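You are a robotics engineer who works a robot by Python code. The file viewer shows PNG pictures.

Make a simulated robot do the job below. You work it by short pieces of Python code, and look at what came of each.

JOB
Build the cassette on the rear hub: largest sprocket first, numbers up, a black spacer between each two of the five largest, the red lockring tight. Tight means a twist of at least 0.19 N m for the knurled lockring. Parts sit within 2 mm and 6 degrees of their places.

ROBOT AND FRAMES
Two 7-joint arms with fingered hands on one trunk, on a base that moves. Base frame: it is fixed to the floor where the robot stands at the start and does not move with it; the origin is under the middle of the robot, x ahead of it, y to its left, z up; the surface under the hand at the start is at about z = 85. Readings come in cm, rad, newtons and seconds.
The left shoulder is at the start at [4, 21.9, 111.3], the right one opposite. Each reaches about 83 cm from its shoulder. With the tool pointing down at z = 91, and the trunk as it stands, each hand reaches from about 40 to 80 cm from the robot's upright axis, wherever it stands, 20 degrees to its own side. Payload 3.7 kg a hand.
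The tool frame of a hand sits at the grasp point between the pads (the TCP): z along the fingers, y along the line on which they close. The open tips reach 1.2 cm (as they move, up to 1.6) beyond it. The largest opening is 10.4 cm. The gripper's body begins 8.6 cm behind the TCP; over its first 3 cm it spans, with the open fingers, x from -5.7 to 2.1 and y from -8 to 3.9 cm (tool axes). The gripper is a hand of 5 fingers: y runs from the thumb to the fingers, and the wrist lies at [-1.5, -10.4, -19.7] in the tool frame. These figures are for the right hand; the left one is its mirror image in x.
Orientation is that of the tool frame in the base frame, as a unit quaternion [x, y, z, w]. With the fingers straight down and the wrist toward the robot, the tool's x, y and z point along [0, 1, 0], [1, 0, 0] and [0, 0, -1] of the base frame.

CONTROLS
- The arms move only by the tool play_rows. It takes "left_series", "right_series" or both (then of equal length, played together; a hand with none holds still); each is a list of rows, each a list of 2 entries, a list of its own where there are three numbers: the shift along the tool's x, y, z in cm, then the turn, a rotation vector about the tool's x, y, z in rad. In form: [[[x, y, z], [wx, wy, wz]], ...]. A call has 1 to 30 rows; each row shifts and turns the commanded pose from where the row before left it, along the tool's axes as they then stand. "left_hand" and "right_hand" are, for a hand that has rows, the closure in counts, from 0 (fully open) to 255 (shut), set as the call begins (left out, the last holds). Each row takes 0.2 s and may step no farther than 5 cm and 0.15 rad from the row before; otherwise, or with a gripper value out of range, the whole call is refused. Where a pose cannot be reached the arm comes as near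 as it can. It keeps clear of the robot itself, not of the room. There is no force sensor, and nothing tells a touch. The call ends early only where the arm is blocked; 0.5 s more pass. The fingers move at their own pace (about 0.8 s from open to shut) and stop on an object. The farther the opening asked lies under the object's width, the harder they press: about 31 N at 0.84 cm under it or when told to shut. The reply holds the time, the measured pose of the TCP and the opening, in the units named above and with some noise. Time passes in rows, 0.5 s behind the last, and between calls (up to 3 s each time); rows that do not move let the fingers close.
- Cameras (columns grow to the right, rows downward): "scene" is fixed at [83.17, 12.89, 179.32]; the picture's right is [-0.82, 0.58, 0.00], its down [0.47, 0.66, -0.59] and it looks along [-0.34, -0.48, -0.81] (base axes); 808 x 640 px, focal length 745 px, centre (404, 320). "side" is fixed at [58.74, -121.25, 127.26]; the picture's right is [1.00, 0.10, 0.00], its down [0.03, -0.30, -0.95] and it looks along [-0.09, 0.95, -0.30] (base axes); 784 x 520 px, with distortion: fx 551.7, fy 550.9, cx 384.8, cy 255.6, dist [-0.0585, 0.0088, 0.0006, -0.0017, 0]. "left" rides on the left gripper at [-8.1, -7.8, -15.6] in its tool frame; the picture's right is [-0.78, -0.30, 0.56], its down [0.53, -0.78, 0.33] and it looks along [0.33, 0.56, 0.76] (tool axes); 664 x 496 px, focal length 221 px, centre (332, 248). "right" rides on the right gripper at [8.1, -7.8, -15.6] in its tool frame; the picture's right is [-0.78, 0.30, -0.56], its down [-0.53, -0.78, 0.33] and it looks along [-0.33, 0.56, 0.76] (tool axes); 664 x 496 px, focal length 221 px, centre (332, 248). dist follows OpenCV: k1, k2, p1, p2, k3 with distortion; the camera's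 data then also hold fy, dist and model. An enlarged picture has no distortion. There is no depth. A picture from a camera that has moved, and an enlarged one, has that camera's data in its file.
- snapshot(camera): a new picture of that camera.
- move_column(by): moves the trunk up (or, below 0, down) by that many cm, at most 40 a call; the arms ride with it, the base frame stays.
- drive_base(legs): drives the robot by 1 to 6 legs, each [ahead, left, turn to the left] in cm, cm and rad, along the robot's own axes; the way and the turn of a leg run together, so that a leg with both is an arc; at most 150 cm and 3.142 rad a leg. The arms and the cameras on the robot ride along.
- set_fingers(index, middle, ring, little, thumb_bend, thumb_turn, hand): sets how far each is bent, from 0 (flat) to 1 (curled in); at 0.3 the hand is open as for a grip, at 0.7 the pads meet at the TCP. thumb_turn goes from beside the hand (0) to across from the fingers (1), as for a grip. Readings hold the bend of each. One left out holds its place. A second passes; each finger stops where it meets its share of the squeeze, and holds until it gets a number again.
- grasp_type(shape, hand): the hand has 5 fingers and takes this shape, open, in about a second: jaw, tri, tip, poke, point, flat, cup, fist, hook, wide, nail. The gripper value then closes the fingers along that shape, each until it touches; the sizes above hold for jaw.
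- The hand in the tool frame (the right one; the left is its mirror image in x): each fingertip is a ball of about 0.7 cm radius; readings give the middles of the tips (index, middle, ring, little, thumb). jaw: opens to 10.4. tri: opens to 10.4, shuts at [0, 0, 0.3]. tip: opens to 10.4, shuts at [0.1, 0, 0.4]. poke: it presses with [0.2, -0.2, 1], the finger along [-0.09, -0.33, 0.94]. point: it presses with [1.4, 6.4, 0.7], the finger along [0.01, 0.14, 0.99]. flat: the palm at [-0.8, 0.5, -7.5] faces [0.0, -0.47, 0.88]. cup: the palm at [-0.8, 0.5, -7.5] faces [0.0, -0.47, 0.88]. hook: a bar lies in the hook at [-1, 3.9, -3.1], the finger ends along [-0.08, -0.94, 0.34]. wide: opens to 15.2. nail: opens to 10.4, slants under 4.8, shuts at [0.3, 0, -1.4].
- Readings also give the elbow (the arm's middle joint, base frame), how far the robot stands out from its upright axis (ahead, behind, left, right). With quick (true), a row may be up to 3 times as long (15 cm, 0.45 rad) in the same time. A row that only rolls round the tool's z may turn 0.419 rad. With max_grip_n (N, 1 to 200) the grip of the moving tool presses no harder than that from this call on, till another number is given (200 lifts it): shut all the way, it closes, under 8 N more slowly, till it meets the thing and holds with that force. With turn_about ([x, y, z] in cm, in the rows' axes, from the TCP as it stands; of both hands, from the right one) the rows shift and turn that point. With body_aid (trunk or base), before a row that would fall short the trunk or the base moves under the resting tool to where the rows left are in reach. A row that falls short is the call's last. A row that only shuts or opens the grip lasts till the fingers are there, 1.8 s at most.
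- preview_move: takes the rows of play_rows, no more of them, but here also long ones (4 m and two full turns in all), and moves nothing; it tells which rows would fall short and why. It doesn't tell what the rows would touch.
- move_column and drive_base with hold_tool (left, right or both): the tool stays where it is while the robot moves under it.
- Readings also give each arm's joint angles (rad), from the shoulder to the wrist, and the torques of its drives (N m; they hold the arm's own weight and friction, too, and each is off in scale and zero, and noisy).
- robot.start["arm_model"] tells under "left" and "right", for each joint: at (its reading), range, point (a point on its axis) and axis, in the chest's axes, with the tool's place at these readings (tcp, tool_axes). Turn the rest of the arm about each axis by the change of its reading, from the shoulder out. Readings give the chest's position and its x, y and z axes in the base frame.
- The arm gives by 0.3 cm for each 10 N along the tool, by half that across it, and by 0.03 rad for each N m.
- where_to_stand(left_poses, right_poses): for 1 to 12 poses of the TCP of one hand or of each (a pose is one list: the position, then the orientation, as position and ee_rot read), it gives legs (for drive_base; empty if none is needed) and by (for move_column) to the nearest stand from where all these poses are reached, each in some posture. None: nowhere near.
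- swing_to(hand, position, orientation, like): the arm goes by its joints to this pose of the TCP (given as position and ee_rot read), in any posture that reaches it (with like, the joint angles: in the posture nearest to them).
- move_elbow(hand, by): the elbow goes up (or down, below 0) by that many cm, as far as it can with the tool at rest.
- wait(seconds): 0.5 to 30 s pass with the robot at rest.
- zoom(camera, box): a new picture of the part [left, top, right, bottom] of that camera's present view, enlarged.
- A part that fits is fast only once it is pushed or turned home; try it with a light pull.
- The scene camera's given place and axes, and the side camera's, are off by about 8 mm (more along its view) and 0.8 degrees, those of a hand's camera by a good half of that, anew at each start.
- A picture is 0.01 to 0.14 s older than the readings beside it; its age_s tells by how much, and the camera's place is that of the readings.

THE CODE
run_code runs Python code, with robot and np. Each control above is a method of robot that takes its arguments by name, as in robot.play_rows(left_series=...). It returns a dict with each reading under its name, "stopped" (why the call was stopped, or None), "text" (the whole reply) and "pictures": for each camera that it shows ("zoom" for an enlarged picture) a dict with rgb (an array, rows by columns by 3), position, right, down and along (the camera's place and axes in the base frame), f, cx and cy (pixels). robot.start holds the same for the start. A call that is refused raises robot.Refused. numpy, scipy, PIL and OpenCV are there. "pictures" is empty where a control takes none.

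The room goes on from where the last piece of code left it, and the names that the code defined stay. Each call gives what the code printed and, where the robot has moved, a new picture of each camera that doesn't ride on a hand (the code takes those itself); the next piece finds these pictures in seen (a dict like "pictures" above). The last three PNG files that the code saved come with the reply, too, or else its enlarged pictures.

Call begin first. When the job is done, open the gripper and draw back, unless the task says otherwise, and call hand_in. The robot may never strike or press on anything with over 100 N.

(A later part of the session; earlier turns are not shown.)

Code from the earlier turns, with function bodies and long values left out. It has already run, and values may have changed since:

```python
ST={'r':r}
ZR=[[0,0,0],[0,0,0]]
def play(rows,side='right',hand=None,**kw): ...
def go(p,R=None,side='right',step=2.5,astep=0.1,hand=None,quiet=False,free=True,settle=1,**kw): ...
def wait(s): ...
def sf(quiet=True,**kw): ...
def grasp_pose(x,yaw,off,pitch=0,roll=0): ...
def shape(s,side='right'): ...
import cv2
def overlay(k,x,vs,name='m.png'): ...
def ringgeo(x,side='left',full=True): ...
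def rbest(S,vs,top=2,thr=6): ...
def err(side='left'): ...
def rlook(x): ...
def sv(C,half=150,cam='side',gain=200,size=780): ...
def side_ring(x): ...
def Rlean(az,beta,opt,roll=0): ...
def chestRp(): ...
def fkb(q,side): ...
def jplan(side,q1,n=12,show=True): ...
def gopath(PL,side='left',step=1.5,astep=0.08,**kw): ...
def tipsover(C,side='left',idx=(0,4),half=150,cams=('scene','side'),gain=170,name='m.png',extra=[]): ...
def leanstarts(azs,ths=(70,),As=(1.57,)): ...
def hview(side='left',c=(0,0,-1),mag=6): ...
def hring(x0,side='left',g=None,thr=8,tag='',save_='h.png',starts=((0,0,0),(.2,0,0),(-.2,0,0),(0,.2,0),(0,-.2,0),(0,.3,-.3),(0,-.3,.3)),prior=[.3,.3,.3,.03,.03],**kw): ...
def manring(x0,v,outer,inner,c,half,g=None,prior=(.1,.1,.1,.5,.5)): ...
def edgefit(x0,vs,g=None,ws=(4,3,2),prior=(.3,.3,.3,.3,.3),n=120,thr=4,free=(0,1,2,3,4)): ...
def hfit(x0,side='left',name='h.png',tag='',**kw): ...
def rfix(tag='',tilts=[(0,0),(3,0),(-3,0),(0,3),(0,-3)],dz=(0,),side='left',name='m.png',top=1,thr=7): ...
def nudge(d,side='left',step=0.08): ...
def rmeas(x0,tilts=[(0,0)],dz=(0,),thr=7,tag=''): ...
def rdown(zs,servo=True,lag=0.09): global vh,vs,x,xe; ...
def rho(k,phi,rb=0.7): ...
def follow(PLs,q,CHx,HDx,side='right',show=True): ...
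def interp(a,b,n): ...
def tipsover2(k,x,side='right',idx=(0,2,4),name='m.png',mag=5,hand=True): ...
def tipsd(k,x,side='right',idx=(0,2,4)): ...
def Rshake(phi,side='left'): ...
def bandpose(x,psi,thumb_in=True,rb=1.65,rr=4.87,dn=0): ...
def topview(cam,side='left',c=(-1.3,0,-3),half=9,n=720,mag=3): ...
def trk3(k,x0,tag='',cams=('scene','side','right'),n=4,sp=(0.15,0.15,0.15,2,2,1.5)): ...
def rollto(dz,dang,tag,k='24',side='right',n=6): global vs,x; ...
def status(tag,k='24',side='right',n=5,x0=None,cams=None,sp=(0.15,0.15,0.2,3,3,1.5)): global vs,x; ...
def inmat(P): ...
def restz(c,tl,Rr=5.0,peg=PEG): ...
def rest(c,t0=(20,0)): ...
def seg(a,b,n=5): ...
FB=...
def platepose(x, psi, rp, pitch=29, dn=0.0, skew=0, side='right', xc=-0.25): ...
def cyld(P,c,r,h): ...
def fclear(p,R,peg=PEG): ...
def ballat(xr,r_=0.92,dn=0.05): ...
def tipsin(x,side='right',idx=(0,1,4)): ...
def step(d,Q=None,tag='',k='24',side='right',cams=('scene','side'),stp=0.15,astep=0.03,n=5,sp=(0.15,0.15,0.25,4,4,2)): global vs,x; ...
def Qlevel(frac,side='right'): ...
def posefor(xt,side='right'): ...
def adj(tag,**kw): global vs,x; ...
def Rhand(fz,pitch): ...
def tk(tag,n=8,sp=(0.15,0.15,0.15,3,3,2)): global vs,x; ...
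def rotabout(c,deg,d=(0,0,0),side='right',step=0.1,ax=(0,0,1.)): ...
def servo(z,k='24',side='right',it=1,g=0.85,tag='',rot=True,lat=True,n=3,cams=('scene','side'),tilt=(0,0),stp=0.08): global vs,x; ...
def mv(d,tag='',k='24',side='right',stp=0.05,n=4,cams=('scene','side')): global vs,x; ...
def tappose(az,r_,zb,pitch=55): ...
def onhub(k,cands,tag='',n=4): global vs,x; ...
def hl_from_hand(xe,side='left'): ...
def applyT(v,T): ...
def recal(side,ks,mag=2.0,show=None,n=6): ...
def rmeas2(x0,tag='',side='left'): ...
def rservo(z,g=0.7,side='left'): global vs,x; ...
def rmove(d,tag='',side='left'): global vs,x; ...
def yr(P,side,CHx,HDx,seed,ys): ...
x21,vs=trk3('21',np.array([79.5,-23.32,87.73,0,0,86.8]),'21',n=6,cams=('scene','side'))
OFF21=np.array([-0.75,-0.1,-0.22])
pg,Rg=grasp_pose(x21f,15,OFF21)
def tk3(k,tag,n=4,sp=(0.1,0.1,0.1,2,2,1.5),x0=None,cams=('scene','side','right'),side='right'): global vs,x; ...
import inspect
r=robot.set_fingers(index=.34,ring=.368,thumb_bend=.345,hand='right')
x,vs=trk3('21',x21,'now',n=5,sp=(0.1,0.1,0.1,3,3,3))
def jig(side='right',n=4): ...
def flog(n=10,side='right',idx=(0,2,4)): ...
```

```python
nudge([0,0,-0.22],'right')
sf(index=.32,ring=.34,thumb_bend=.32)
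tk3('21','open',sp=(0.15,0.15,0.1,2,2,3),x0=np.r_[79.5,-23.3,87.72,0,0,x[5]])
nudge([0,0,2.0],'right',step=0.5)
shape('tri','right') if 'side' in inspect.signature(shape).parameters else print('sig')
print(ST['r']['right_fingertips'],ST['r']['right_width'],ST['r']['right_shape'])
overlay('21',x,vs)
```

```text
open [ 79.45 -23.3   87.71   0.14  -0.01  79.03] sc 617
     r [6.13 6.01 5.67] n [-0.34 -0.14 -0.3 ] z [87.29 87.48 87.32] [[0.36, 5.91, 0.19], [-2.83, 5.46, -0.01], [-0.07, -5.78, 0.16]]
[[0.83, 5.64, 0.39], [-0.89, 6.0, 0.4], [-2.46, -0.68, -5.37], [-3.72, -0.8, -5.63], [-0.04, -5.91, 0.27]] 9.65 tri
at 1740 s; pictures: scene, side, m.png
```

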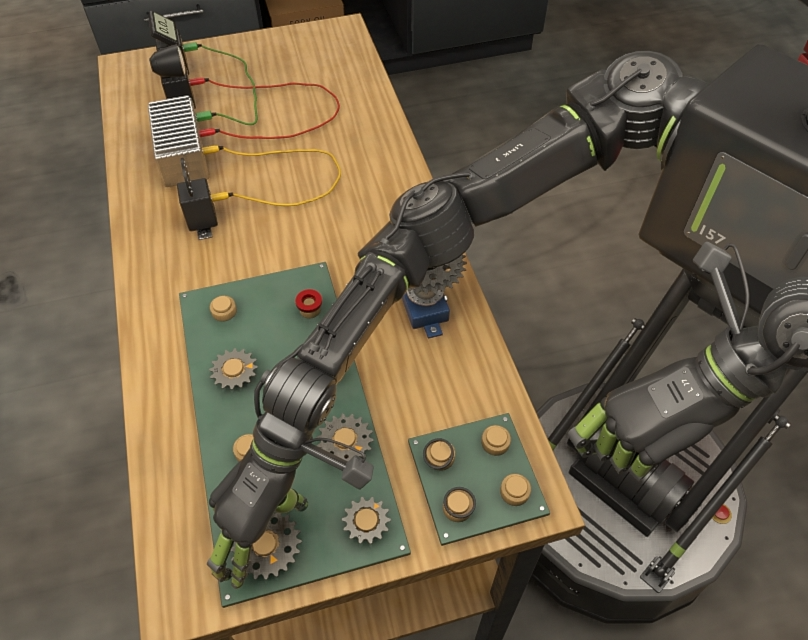

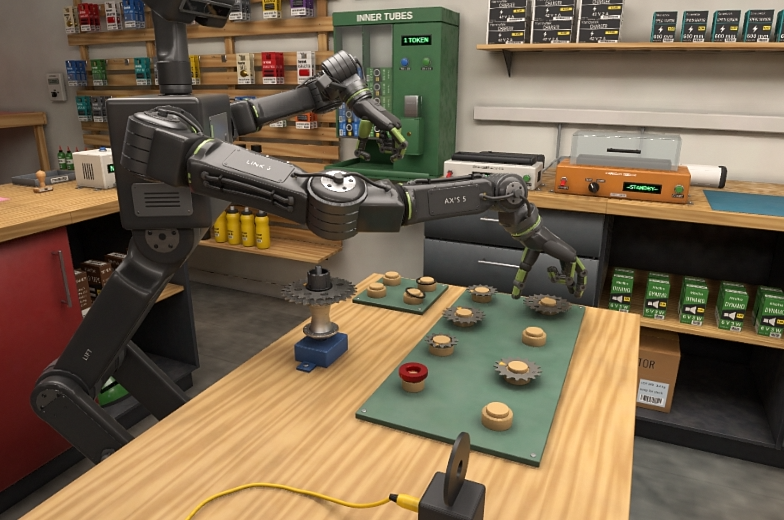

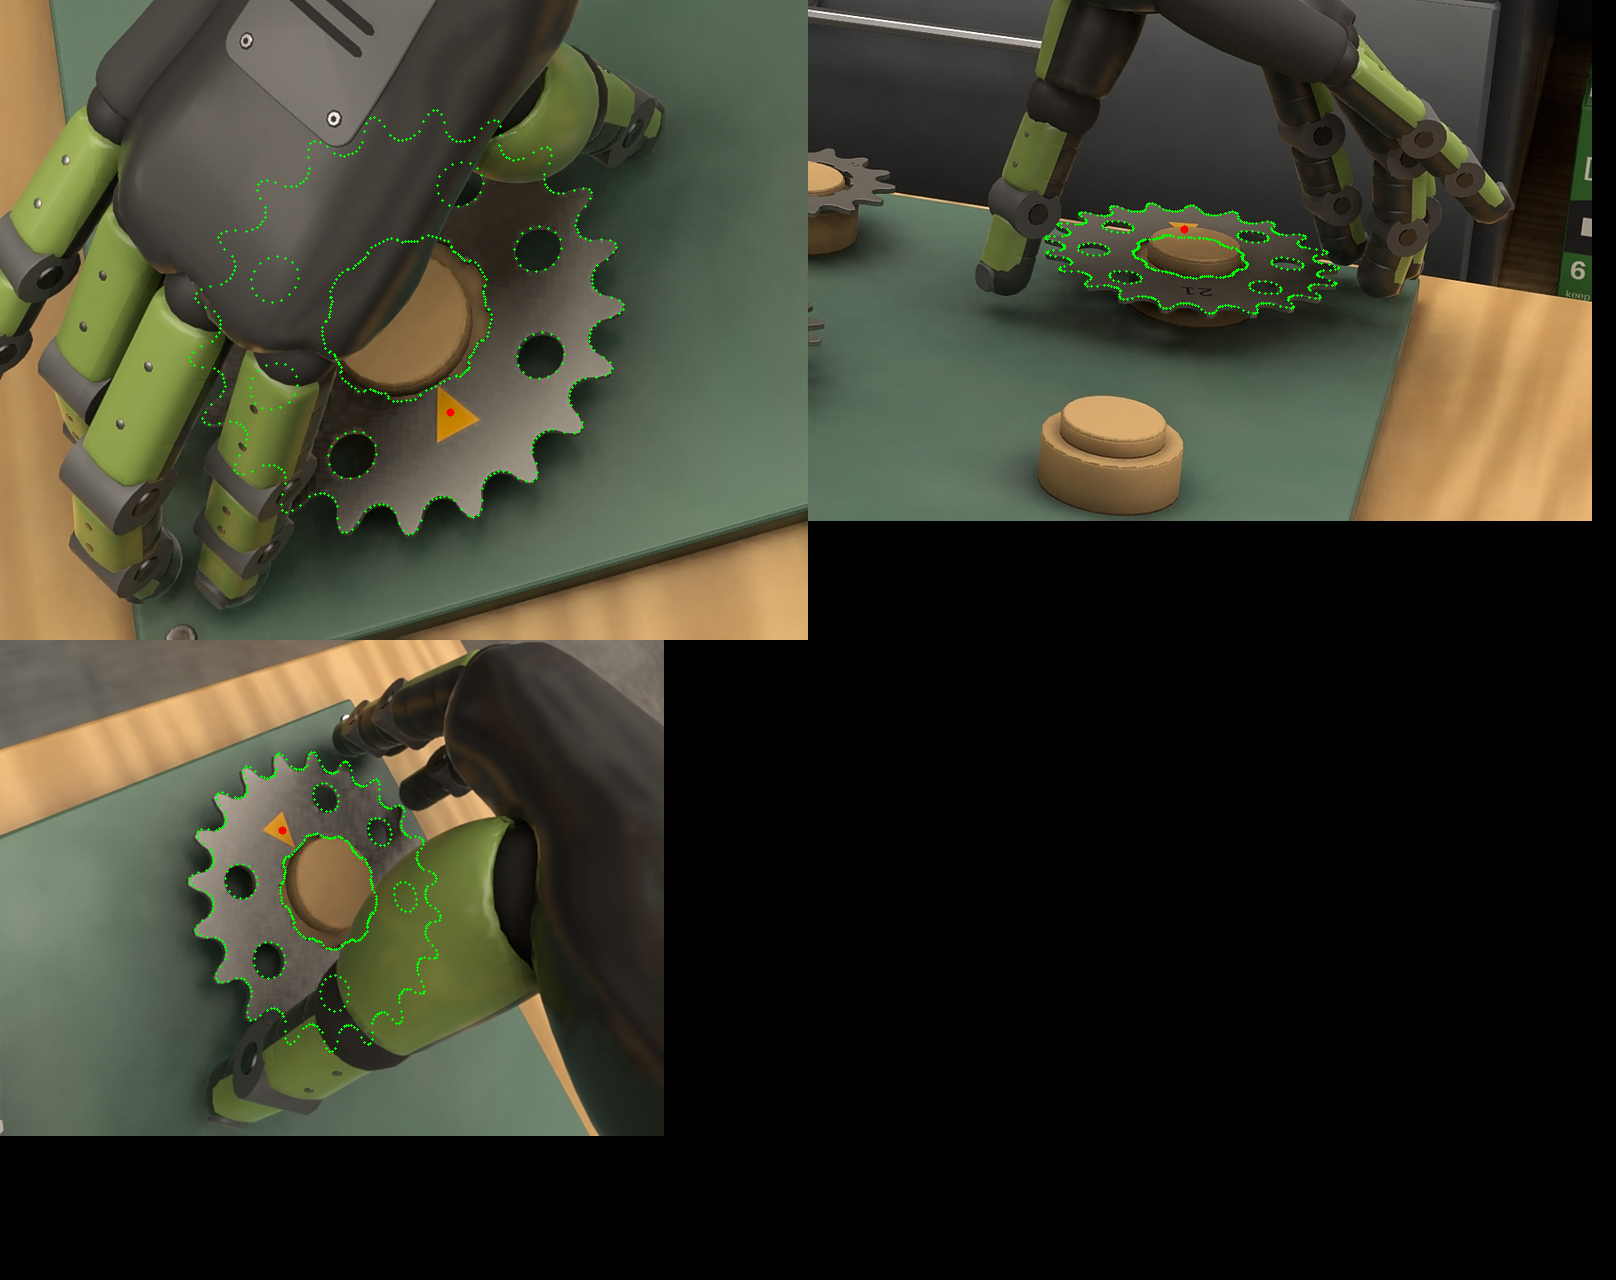

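```python
x21=x.copy()
pg,Rg=grasp_pose(x21,15,(-0.08,0,-0.1))
go(pg+[0,0,2],Rg,step=0.5,quiet=True,free=False); go(pg,Rg,step=0.4,free=False,settle=2)
tipsin(x21)
r=play([ZR]*8,'right',255,max_grip_n=5)
flog(8,idx=(0,1,4))
x,vs=trk3('21',x21,'closed',sp=(0.1,0.1,0.1,2,2,2)); tipsin(x); overlay('21',x,vs)
```

```text
go right [ 79.425 -23.224  87.615] yaw 15.0 err [ 0.07 -0.14  0.  ] [ 0.02  0.03 -0.05] q [ 1.24  0.35 -1.08  0.7   0.95 -0.93  0.24]
     r [5.87 6.11 5.86] n [-0.35 -0.41 -0.09] z [87.28 87.22 87.53] [[0.79, 5.79, 0.34], [-0.89, 6.0, 0.4], [-0.04, -5.9, 0.09]]
1747.9 [[0.96, 5.36, 0.44], [-0.96, 4.94, 0.47], [-0.02, -4.63, 0.29]] [0.34, 0.37, 1.0, 1.0, 0.41, 0.98] 8.26
1748.4 [[0.96, 5.36, 0.44], [-0.96, 4.94, 0.47], [-0.02, -4.63, 0.29]] [0.34, 0.37, 1.0, 1.0, 0.41, 0.98] 8.26
1748.9 [[0.96, 5.36, 0.44], [-0.96, 4.94, 0.47], [-0.02, -4.63, 0.29]] [0.34, 0.37, 1.0, 1.0, 0.41, 0.98] 8.26
1749.4 [[0.96, 5.36, 0.44], [-0.96, 4.94, 0.47], [-0.02, -4.63, 0.29]] [0.34, 0.37, 1.0, 1.0, 0.41, 0.98] 8.26
1749.9 [[0.79, 5.39, 0.46], [-1.04, 4.89, 0.43], [0.14, -4.56, 0.36]] [0.33, 0.37, 1.0, 1.0, 0.4, 0.98] 8.53
1750.4 [[0.79, 5.39, 0.46], [-1.04, 4.89, 0.43], [0.14, -4.56, 0.36]] [0.33, 0.37, 1.0, 1.0, 0.4, 0.98] 8.58
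1750.9 [[0.79, 5.39, 0.46], [-0.87, 4.99, 0.45], [0.14, -4.56, 0.36]] [0.33, 0.37, 1.0, 1.0, 0.39, 0.98] 8.76
1751.4 [[0.79, 5.39, 0.46], [-0.87, 4.99, 0.45], [0.06, -4.5, 0.35]] [0.33, 0.37, 1.0, 1.0, 0.39, 0.98] 8.79
closed [ 79.51 -23.18  87.81  -2.25  -1.74  78.12] sc 644
     r [5.3  4.9  4.66] n [-0.66 -0.73 -0.42] z [87.12 87.13 87.21] [[0.79, 5.39, 0.46], [-0.87, 4.99, 0.45], [0.06, -4.5, 0.35]]
at 1751 s; pictures: scene, side, m.png
```

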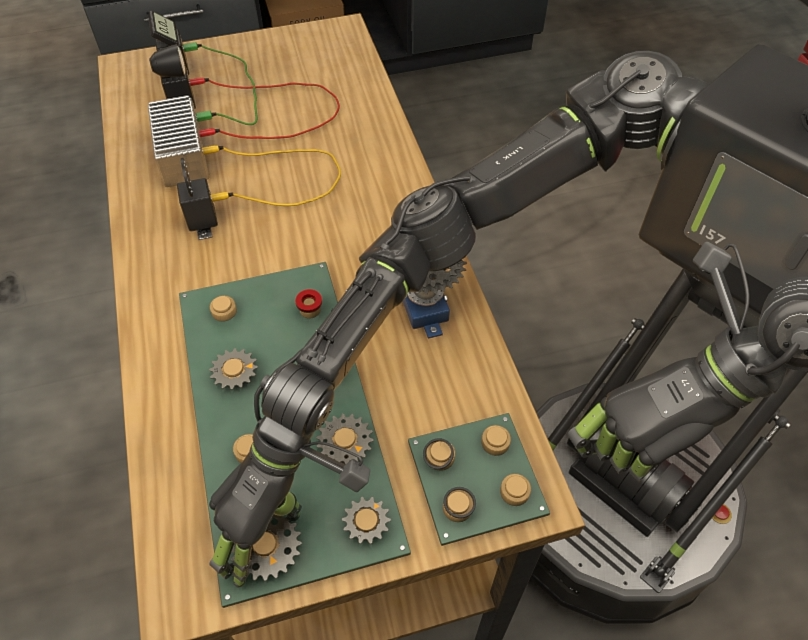

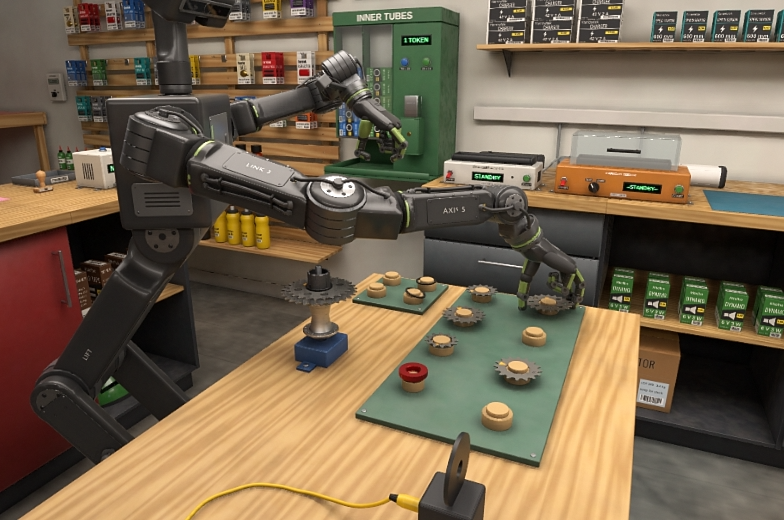

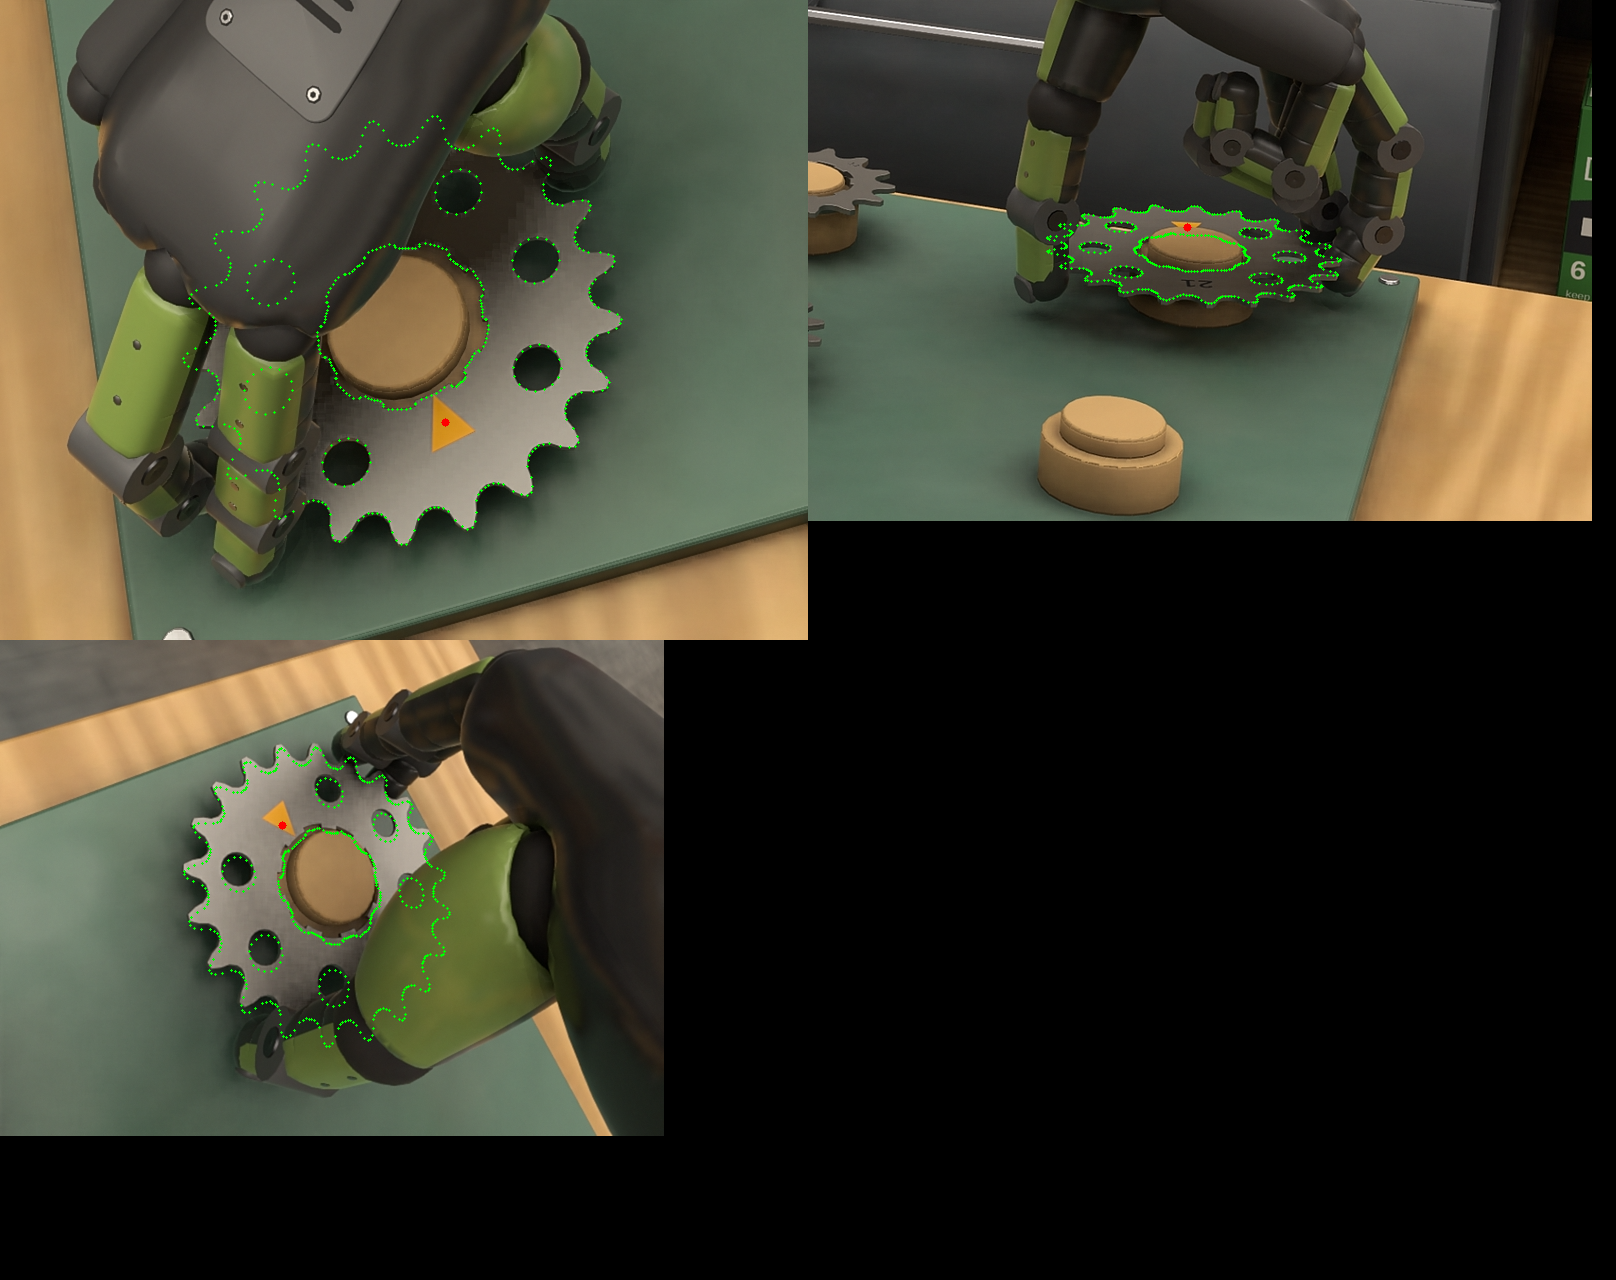

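```python
nudge([0,0,0.3],'right')
x,vs=trk3('21',x+[0,0,0.3,0,0,0],'lift',sp=(0.1,0.1,0.1,2,2,2)); tipsin(x)
for i in range(4):
    flog(3,idx=(0,1,4))
    x,vs=trk3('21',x,'t',sp=(0.1,0.1,0.1,2,2,2)); tipsin(x)
overlay('21',x,vs)
```

```text
lift [ 79.56 -23.1   88.04  -8.93  -3.56  78.29] sc 747
     r [5.28 4.89 4.66] n [-0.44 -0.7  -0.27] z [87.48 87.49 87.59] [[0.79, 5.39, 0.46], [-0.87, 4.99, 0.45], [0.06, -4.5, 0.35]]
1753.4 [[0.79, 5.39, 0.46], [-0.87, 4.99, 0.45], [0.06, -4.5, 0.35]] [0.33, 0.37, 1.0, 1.0, 0.39, 0.98] 8.79
1753.9 [[0.79, 5.39, 0.46], [-0.87, 4.99, 0.45], [0.06, -4.5, 0.35]] [0.33, 0.37, 1.0, 1.0, 0.39, 0.98] 8.79
1754.4 [[0.79, 5.39, 0.46], [-0.87, 4.99, 0.45], [0.06, -4.5, 0.35]] [0.33, 0.37, 1.0, 1.0, 0.39, 0.98] 8.79
t [ 79.56 -23.12  88.03  -8.56  -3.45  78.3 ] sc 756
     r [5.29 4.9  4.66] n [-0.45 -0.7  -0.27] z [87.47 87.48 87.58] [[0.79, 5.39, 0.46], [-0.87, 4.99, 0.45], [0.06, -4.5, 0.35]]
1755.0 [[0.79, 5.39, 0.46], [-0.93, 4.93, 0.44], [0.05, -4.59, 0.31]] [0.33, 0.37, 1.0, 1.0, 0.4, 0.98] 8.55
1755.5 [[0.79, 5.39, 0.46], [-0.93, 4.93, 0.44], [0.05, -4.59, 0.31]] [0.33, 0.37, 1.0, 1.0, 0.4, 0.98] 8.55
1756.0 [[0.79, 5.39, 0.46], [-0.93, 4.93, 0.44], [0.05, -4.59, 0.31]] [0.33, 0.37, 1.0, 1.0, 0.4, 0.98] 8.55
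t [ 79.55 -23.09  88.07 -10.09  -3.1   77.87] sc 749
     r [5.3  4.87 4.74] n [-0.4  -0.7  -0.33] z [87.47 87.49 87.62] [[0.79, 5.39, 0.46], [-0.93, 4.93, 0.44], [0.05, -4.59, 0.31]]
1756.5 [[0.79, 5.39, 0.46], [-0.93, 4.93, 0.44], [0.05, -4.59, 0.31]] [0.33, 0.37, 1.0, 1.0, 0.4, 0.98] 8.55
1757.0 [[0.92, 5.33, 0.34], [-0.93, 4.93, 0.44], [0.05, -4.59, 0.31]] [0.33, 0.37, 1.0, 1.0, 0.4, 0.98] 8.55
1757.5 [[0.92, 5.33, 0.34], [-0.93, 4.93, 0.44], [-0.03, -4.6, 0.3]] [0.33, 0.37, 1.0, 1.0, 0.39, 0.99] 8.7
t [ 79.56 -23.12  88.04  -8.94  -3.51  78.52] sc 732
     r [5.26 4.86 4.75] n [-0.3  -0.7  -0.24] z [87.6  87.5  87.64] [[0.92, 5.33, 0.34], [-0.93, 4.93, 0.44], [-0.03, -4.6, 0.3]]
1758.0 [[0.92, 5.33, 0.34], [-0.93, 4.93, 0.44], [-0.03, -4.6, 0.3]] [0.33, 0.37, 1.0, 1.0, 0.39, 0.99] 8.69
1758.5 [[0.92, 5.33, 0.34], [-0.93, 4.93, 0.44], [0.06, -4.61, 0.28]] [0.33, 0.37, 1.0, 1.0, 0.41, 0.98] 8.5
1759.0 [[0.92, 5.33, 0.34], [-0.93, 4.93, 0.44], [0.06, -4.61, 0.28]] [0.33, 0.37, 1.0, 1.0, 0.41, 0.98] 8.5
t [ 79.56 -23.1   88.08 -10.45  -3.09  78.19] sc 743
     r [5.25 4.86 4.77] n [-0.26 -0.71 -0.32] z [87.59 87.49 87.65] [[0.92, 5.33, 0.34], [-0.93, 4.93, 0.44], [0.06, -4.61, 0.28]]
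at 1759 s; pictures: scene, side, m.png
```

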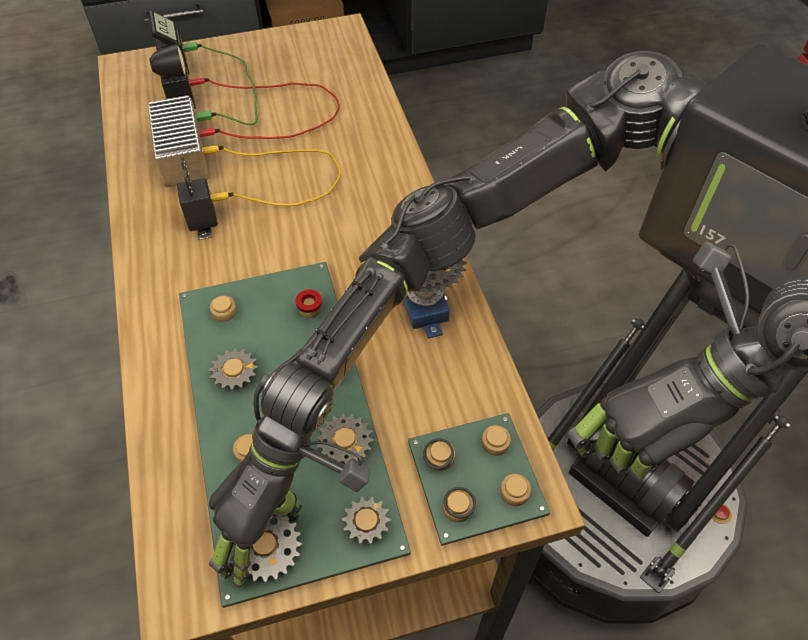

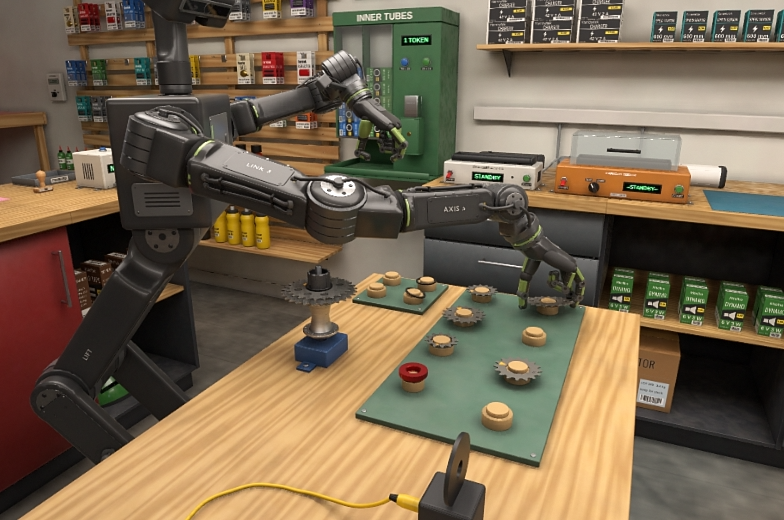

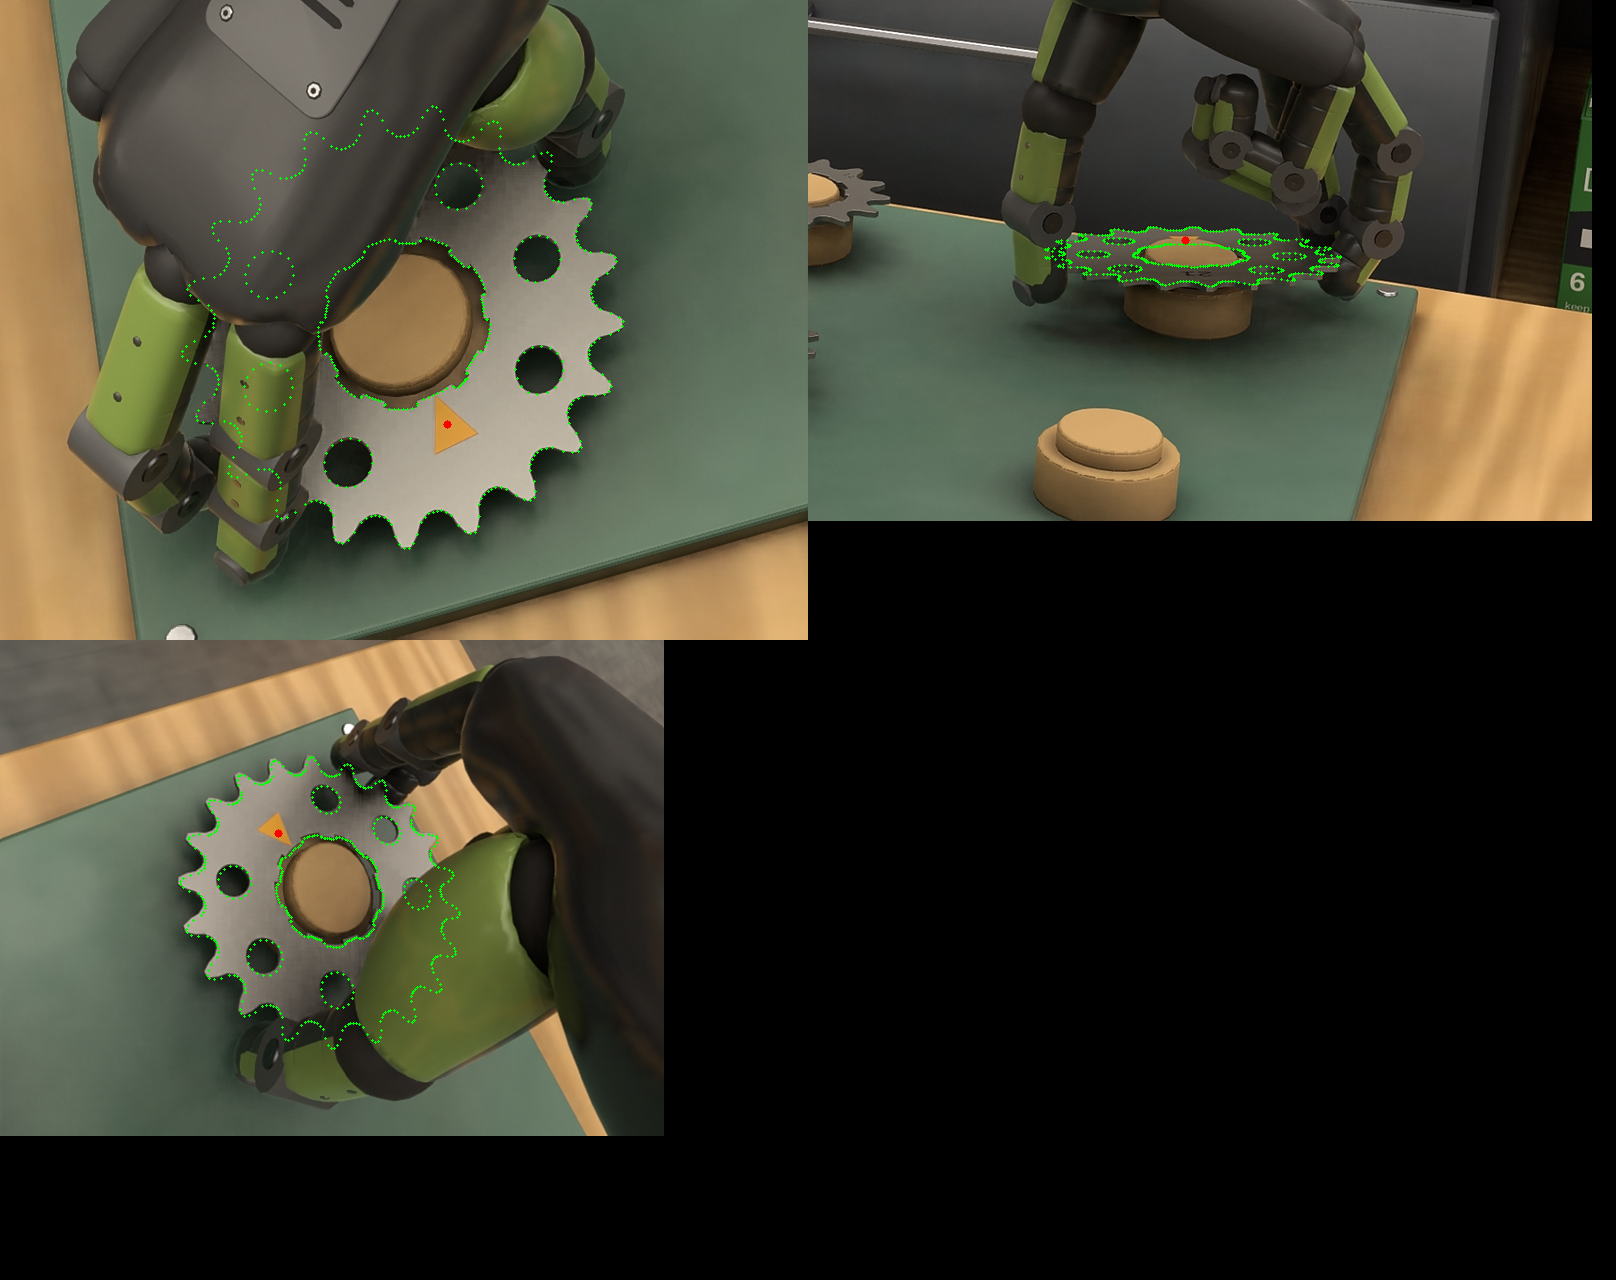

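```python
nudge([0,0,-0.3],'right')
r=play([ZR]*5,'right',0)
x21,vs=trk3('21',np.r_[79.5,-23.25,87.72,0,0,x[5]],'open',sp=(0.15,0.15,0.1,2,2,3))
nudge([0,0,2.0],'right',step=0.5)
shape('jaw'); print(ST['r']['right_fingertips'])
pg,Rg=grasp_pose(x21,15,(-0.55,0,-0.2))
go(pg+[0,0,2],Rg,step=0.5,quiet=True,free=False); go(pg,Rg,step=0.4,free=False,settle=2)
tipsin(x21,idx=(0,1,2,4))
r=play([ZR]*8,'right',255,max_grip_n=5)
flog(6,idx=(0,1,2,3,4))
x,vs=trk3('21',x21,'closed',sp=(0.1,0.1,0.1,2,2,2)); tipsin(x,idx=(0,1,2,4)); overlay('21',x,vs)
```

```text
open [ 79.54 -23.13  87.71   0.27   0.01  78.66] sc 712
[[0.59, 5.87, 0.32], [-1.12, 5.9, 0.45], [-2.76, 5.37, 0.17], [-4.31, 4.8, -1.52], [0.0, -6.0, 0.24]]
go right [ 79.402 -22.596  87.513] yaw 15.0 err [ 0.07  0.01 -0.04] [-0.02 -0.05  0.11] q [ 1.24  0.33 -1.07  0.7   0.93 -0.93  0.24]
     r [6.05 6.   6.32 5.99] n [-0.47 -0.6  -0.16 -0.37] z [87.16 87.03 87.46 87.25] [[0.59, 5.87, 0.32], [-1.12, 5.9, 0.45], [-2.77, 5.84, 0.01], [0.13, -6.02, 0.21]]
1770.4 [[0.64, 4.93, 0.36], [-1.15, 4.9, 0.39], [-2.66, 4.5, 0.0], [-4.28, 4.17, -1.24], [-0.02, -4.77, 0.31]] [0.38, 0.38, 0.41, 0.44, 0.39, 0.98] 8.17
1770.9 [[0.64, 4.93, 0.36], [-1.15, 4.9, 0.39], [-2.66, 4.5, 0.0], [-4.28, 4.17, -1.24], [-0.02, -4.77, 0.31]] [0.38, 0.38, 0.41, 0.44, 0.39, 0.98] 8.17
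1771.4 [[0.64, 4.93, 0.36], [-1.15, 4.9, 0.39], [-2.69, 4.56, -0.04], [-4.28, 4.17, -1.24], [-0.02, -4.77, 0.31]] [0.38, 0.38, 0.41, 0.44, 0.38, 0.99] 8.3
1772.0 [[0.64, 4.93, 0.36], [-1.15, 4.9, 0.39], [-2.83, 4.59, -0.04], [-4.28, 4.17, -1.24], [-0.02, -4.77, 0.31]] [0.38, 0.38, 0.41, 0.44, 0.38, 0.99] 8.3
1772.5 [[0.64, 4.93, 0.36], [-1.15, 4.9, 0.39], [-2.83, 4.59, -0.04], [-4.28, 4.17, -1.24], [-0.02, -4.77, 0.31]] [0.38, 0.38, 0.41, 0.44, 0.38, 0.99] 8.3
1773.0 [[0.64, 4.93, 0.36], [-1.15, 4.9, 0.39], [-2.83, 4.59, -0.04], [-4.22, 4.39, -1.39], [-0.02, -4.77, 0.31]] [0.38, 0.38, 0.41, 0.44, 0.38, 0.99] 8.3
closed [ 79.49 -23.11  87.73   1.1   -0.73  79.04] sc 695
     r [5.16 5.05 5.25 4.69] n [-0.63 -0.64 -0.18 -0.41] z [87.11 87.08 87.5  87.16] [[0.64, 4.93, 0.36], [-1.15, 4.9, 0.39], [-2.83, 4.59, -0.04], [-0.02, -4.77, 0.31]]
at 1773 s; pictures: scene, side, m.png
```

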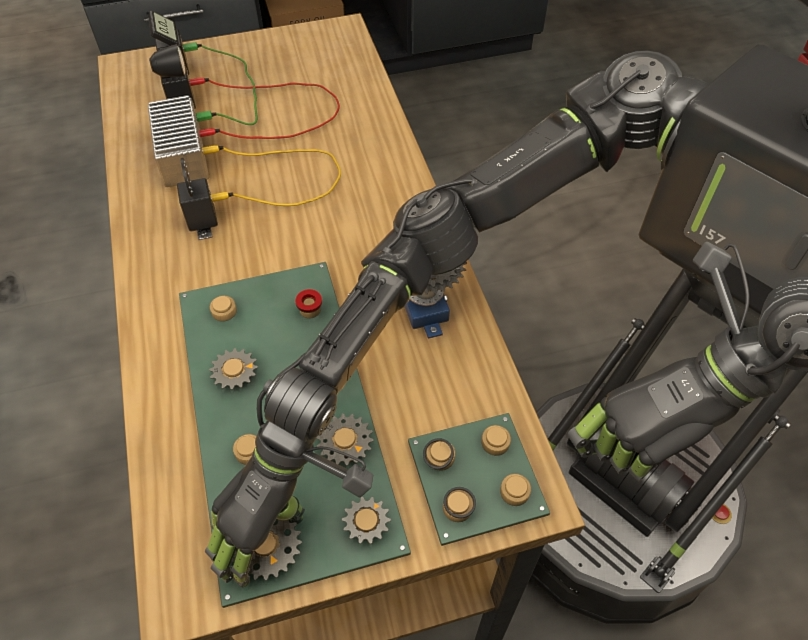

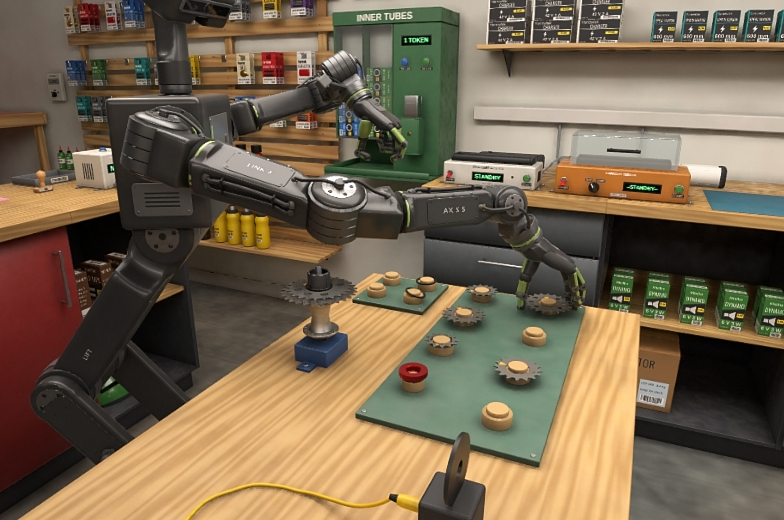

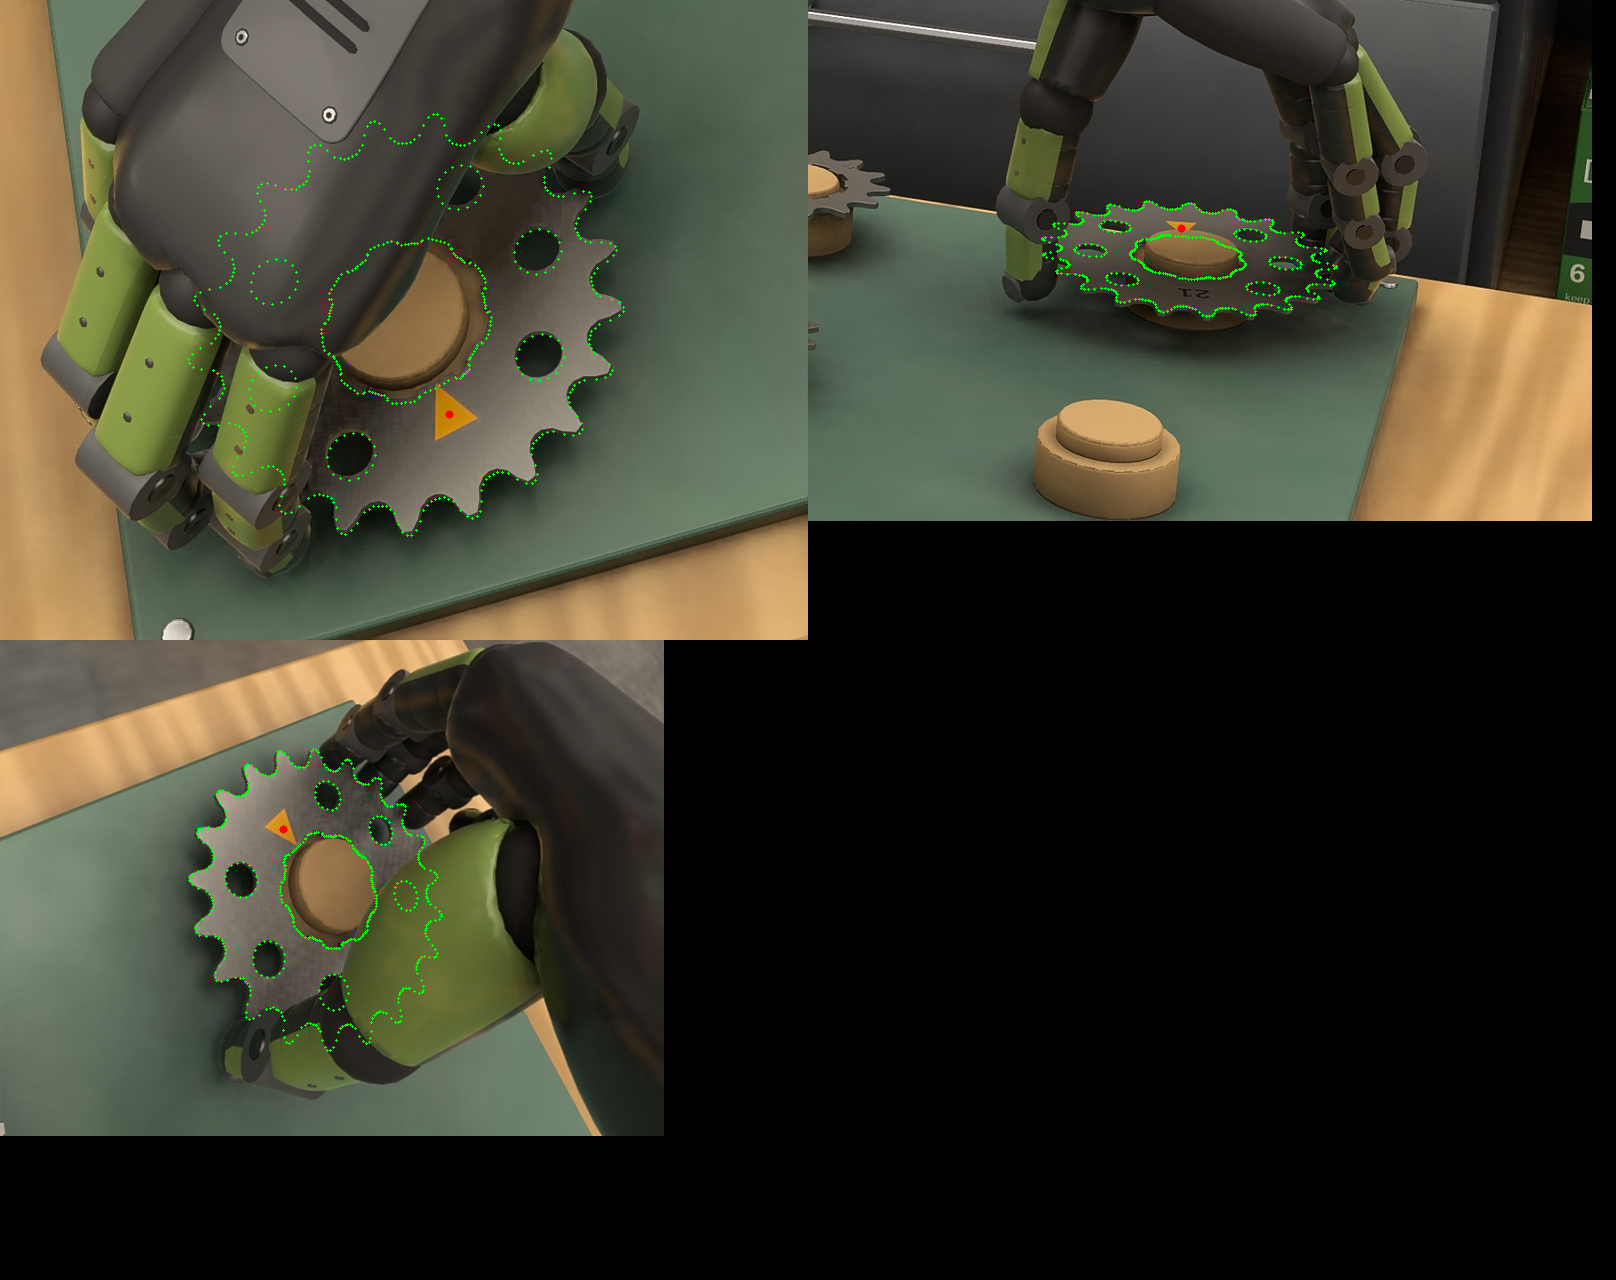

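```python
nudge([0,0,0.3],'right')
x,vs=trk3('21',x+[0,0,0.3,0,0,0],'lift',sp=(0.1,0.1,0.1,2,2,2)); tipsin(x,idx=(0,1,2,4))
for i in range(6):
    wait(2)
    x,vs=trk3('21',x,'t',sp=(0.1,0.1,0.1,2,2,2)); tipsin(x,idx=(0,1,2,4))
overlay('21',x,vs)
```

```text
lift [ 79.47 -23.13  87.97   0.42  -0.7   78.62] sc 680
     r [5.1  5.   5.08 4.86] n [-0.66 -0.68 -0.31 -0.49] z [87.29 87.26 87.62 87.33] [[0.64, 4.93, 0.36], [-1.15, 4.9, 0.39], [-2.84, 4.43, 0.02], [0.16, -4.88, 0.32]]
t [ 79.45 -23.18  87.98  -0.12  -1.1   79.08] sc 694
     r [5.13 4.97 5.07 4.87] n [-0.67 -0.74 -0.35 -0.38] z [87.3  87.24 87.63 87.42] [[0.64, 4.93, 0.36], [-0.98, 4.88, 0.42], [-2.84, 4.43, 0.02], [0.04, -4.91, 0.24]]
t [ 79.47 -23.16  88.04   2.19  -0.45  78.86] sc 712
     r [5.1  4.96 5.07 4.74] n [-0.77 -0.78 -0.31 -0.53] z [87.3  87.24 87.63 87.36] [[0.64, 4.93, 0.36], [-0.98, 4.88, 0.42], [-2.84, 4.43, 0.02], [-0.03, -4.77, 0.3]]
t [ 79.47 -23.16  88.03   2.23  -0.49  79.02] sc 707
     r [5.1  4.95 5.06 4.74] n [-0.77 -0.78 -0.31 -0.51] z [87.3  87.24 87.63 87.36] [[0.64, 4.93, 0.36], [-0.98, 4.88, 0.42], [-2.84, 4.43, 0.02], [-0.03, -4.77, 0.3]]
t [ 79.46 -23.13  88.02   2.35  -0.65  78.53] sc 727
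     r [5.1  4.96 5.08 4.84] n [-0.78 -0.78 -0.31 -0.46] z [87.3  87.24 87.63 87.39] [[0.64, 4.93, 0.36], [-0.98, 4.88, 0.42], [-2.84, 4.43, 0.02], [0.12, -4.86, 0.27]]
t [ 79.47 -23.17  88.01   2.16  -0.87  78.72] sc 689
     r [5.1  5.   5.06 4.84] n [-0.78 -0.79 -0.32 -0.41] z [87.3  87.24 87.63 87.42] [[0.64, 4.93, 0.36], [-1.08, 4.92, 0.42], [-2.84, 4.43, 0.02], [0.0, -4.87, 0.24]]
t [ 79.46 -23.16  88.02   2.19  -0.88  78.9 ] sc 695
     r [5.1  4.94 5.07 4.84] n [-0.78 -0.76 -0.32 -0.4 ] z [87.3  87.27 87.63 87.42] [[0.64, 4.93, 0.36], [-1.0, 4.86, 0.39], [-2.84, 4.43, 0.02], [0.0, -4.87, 0.24]]
at 1786 s; pictures: scene, side, m.png
```

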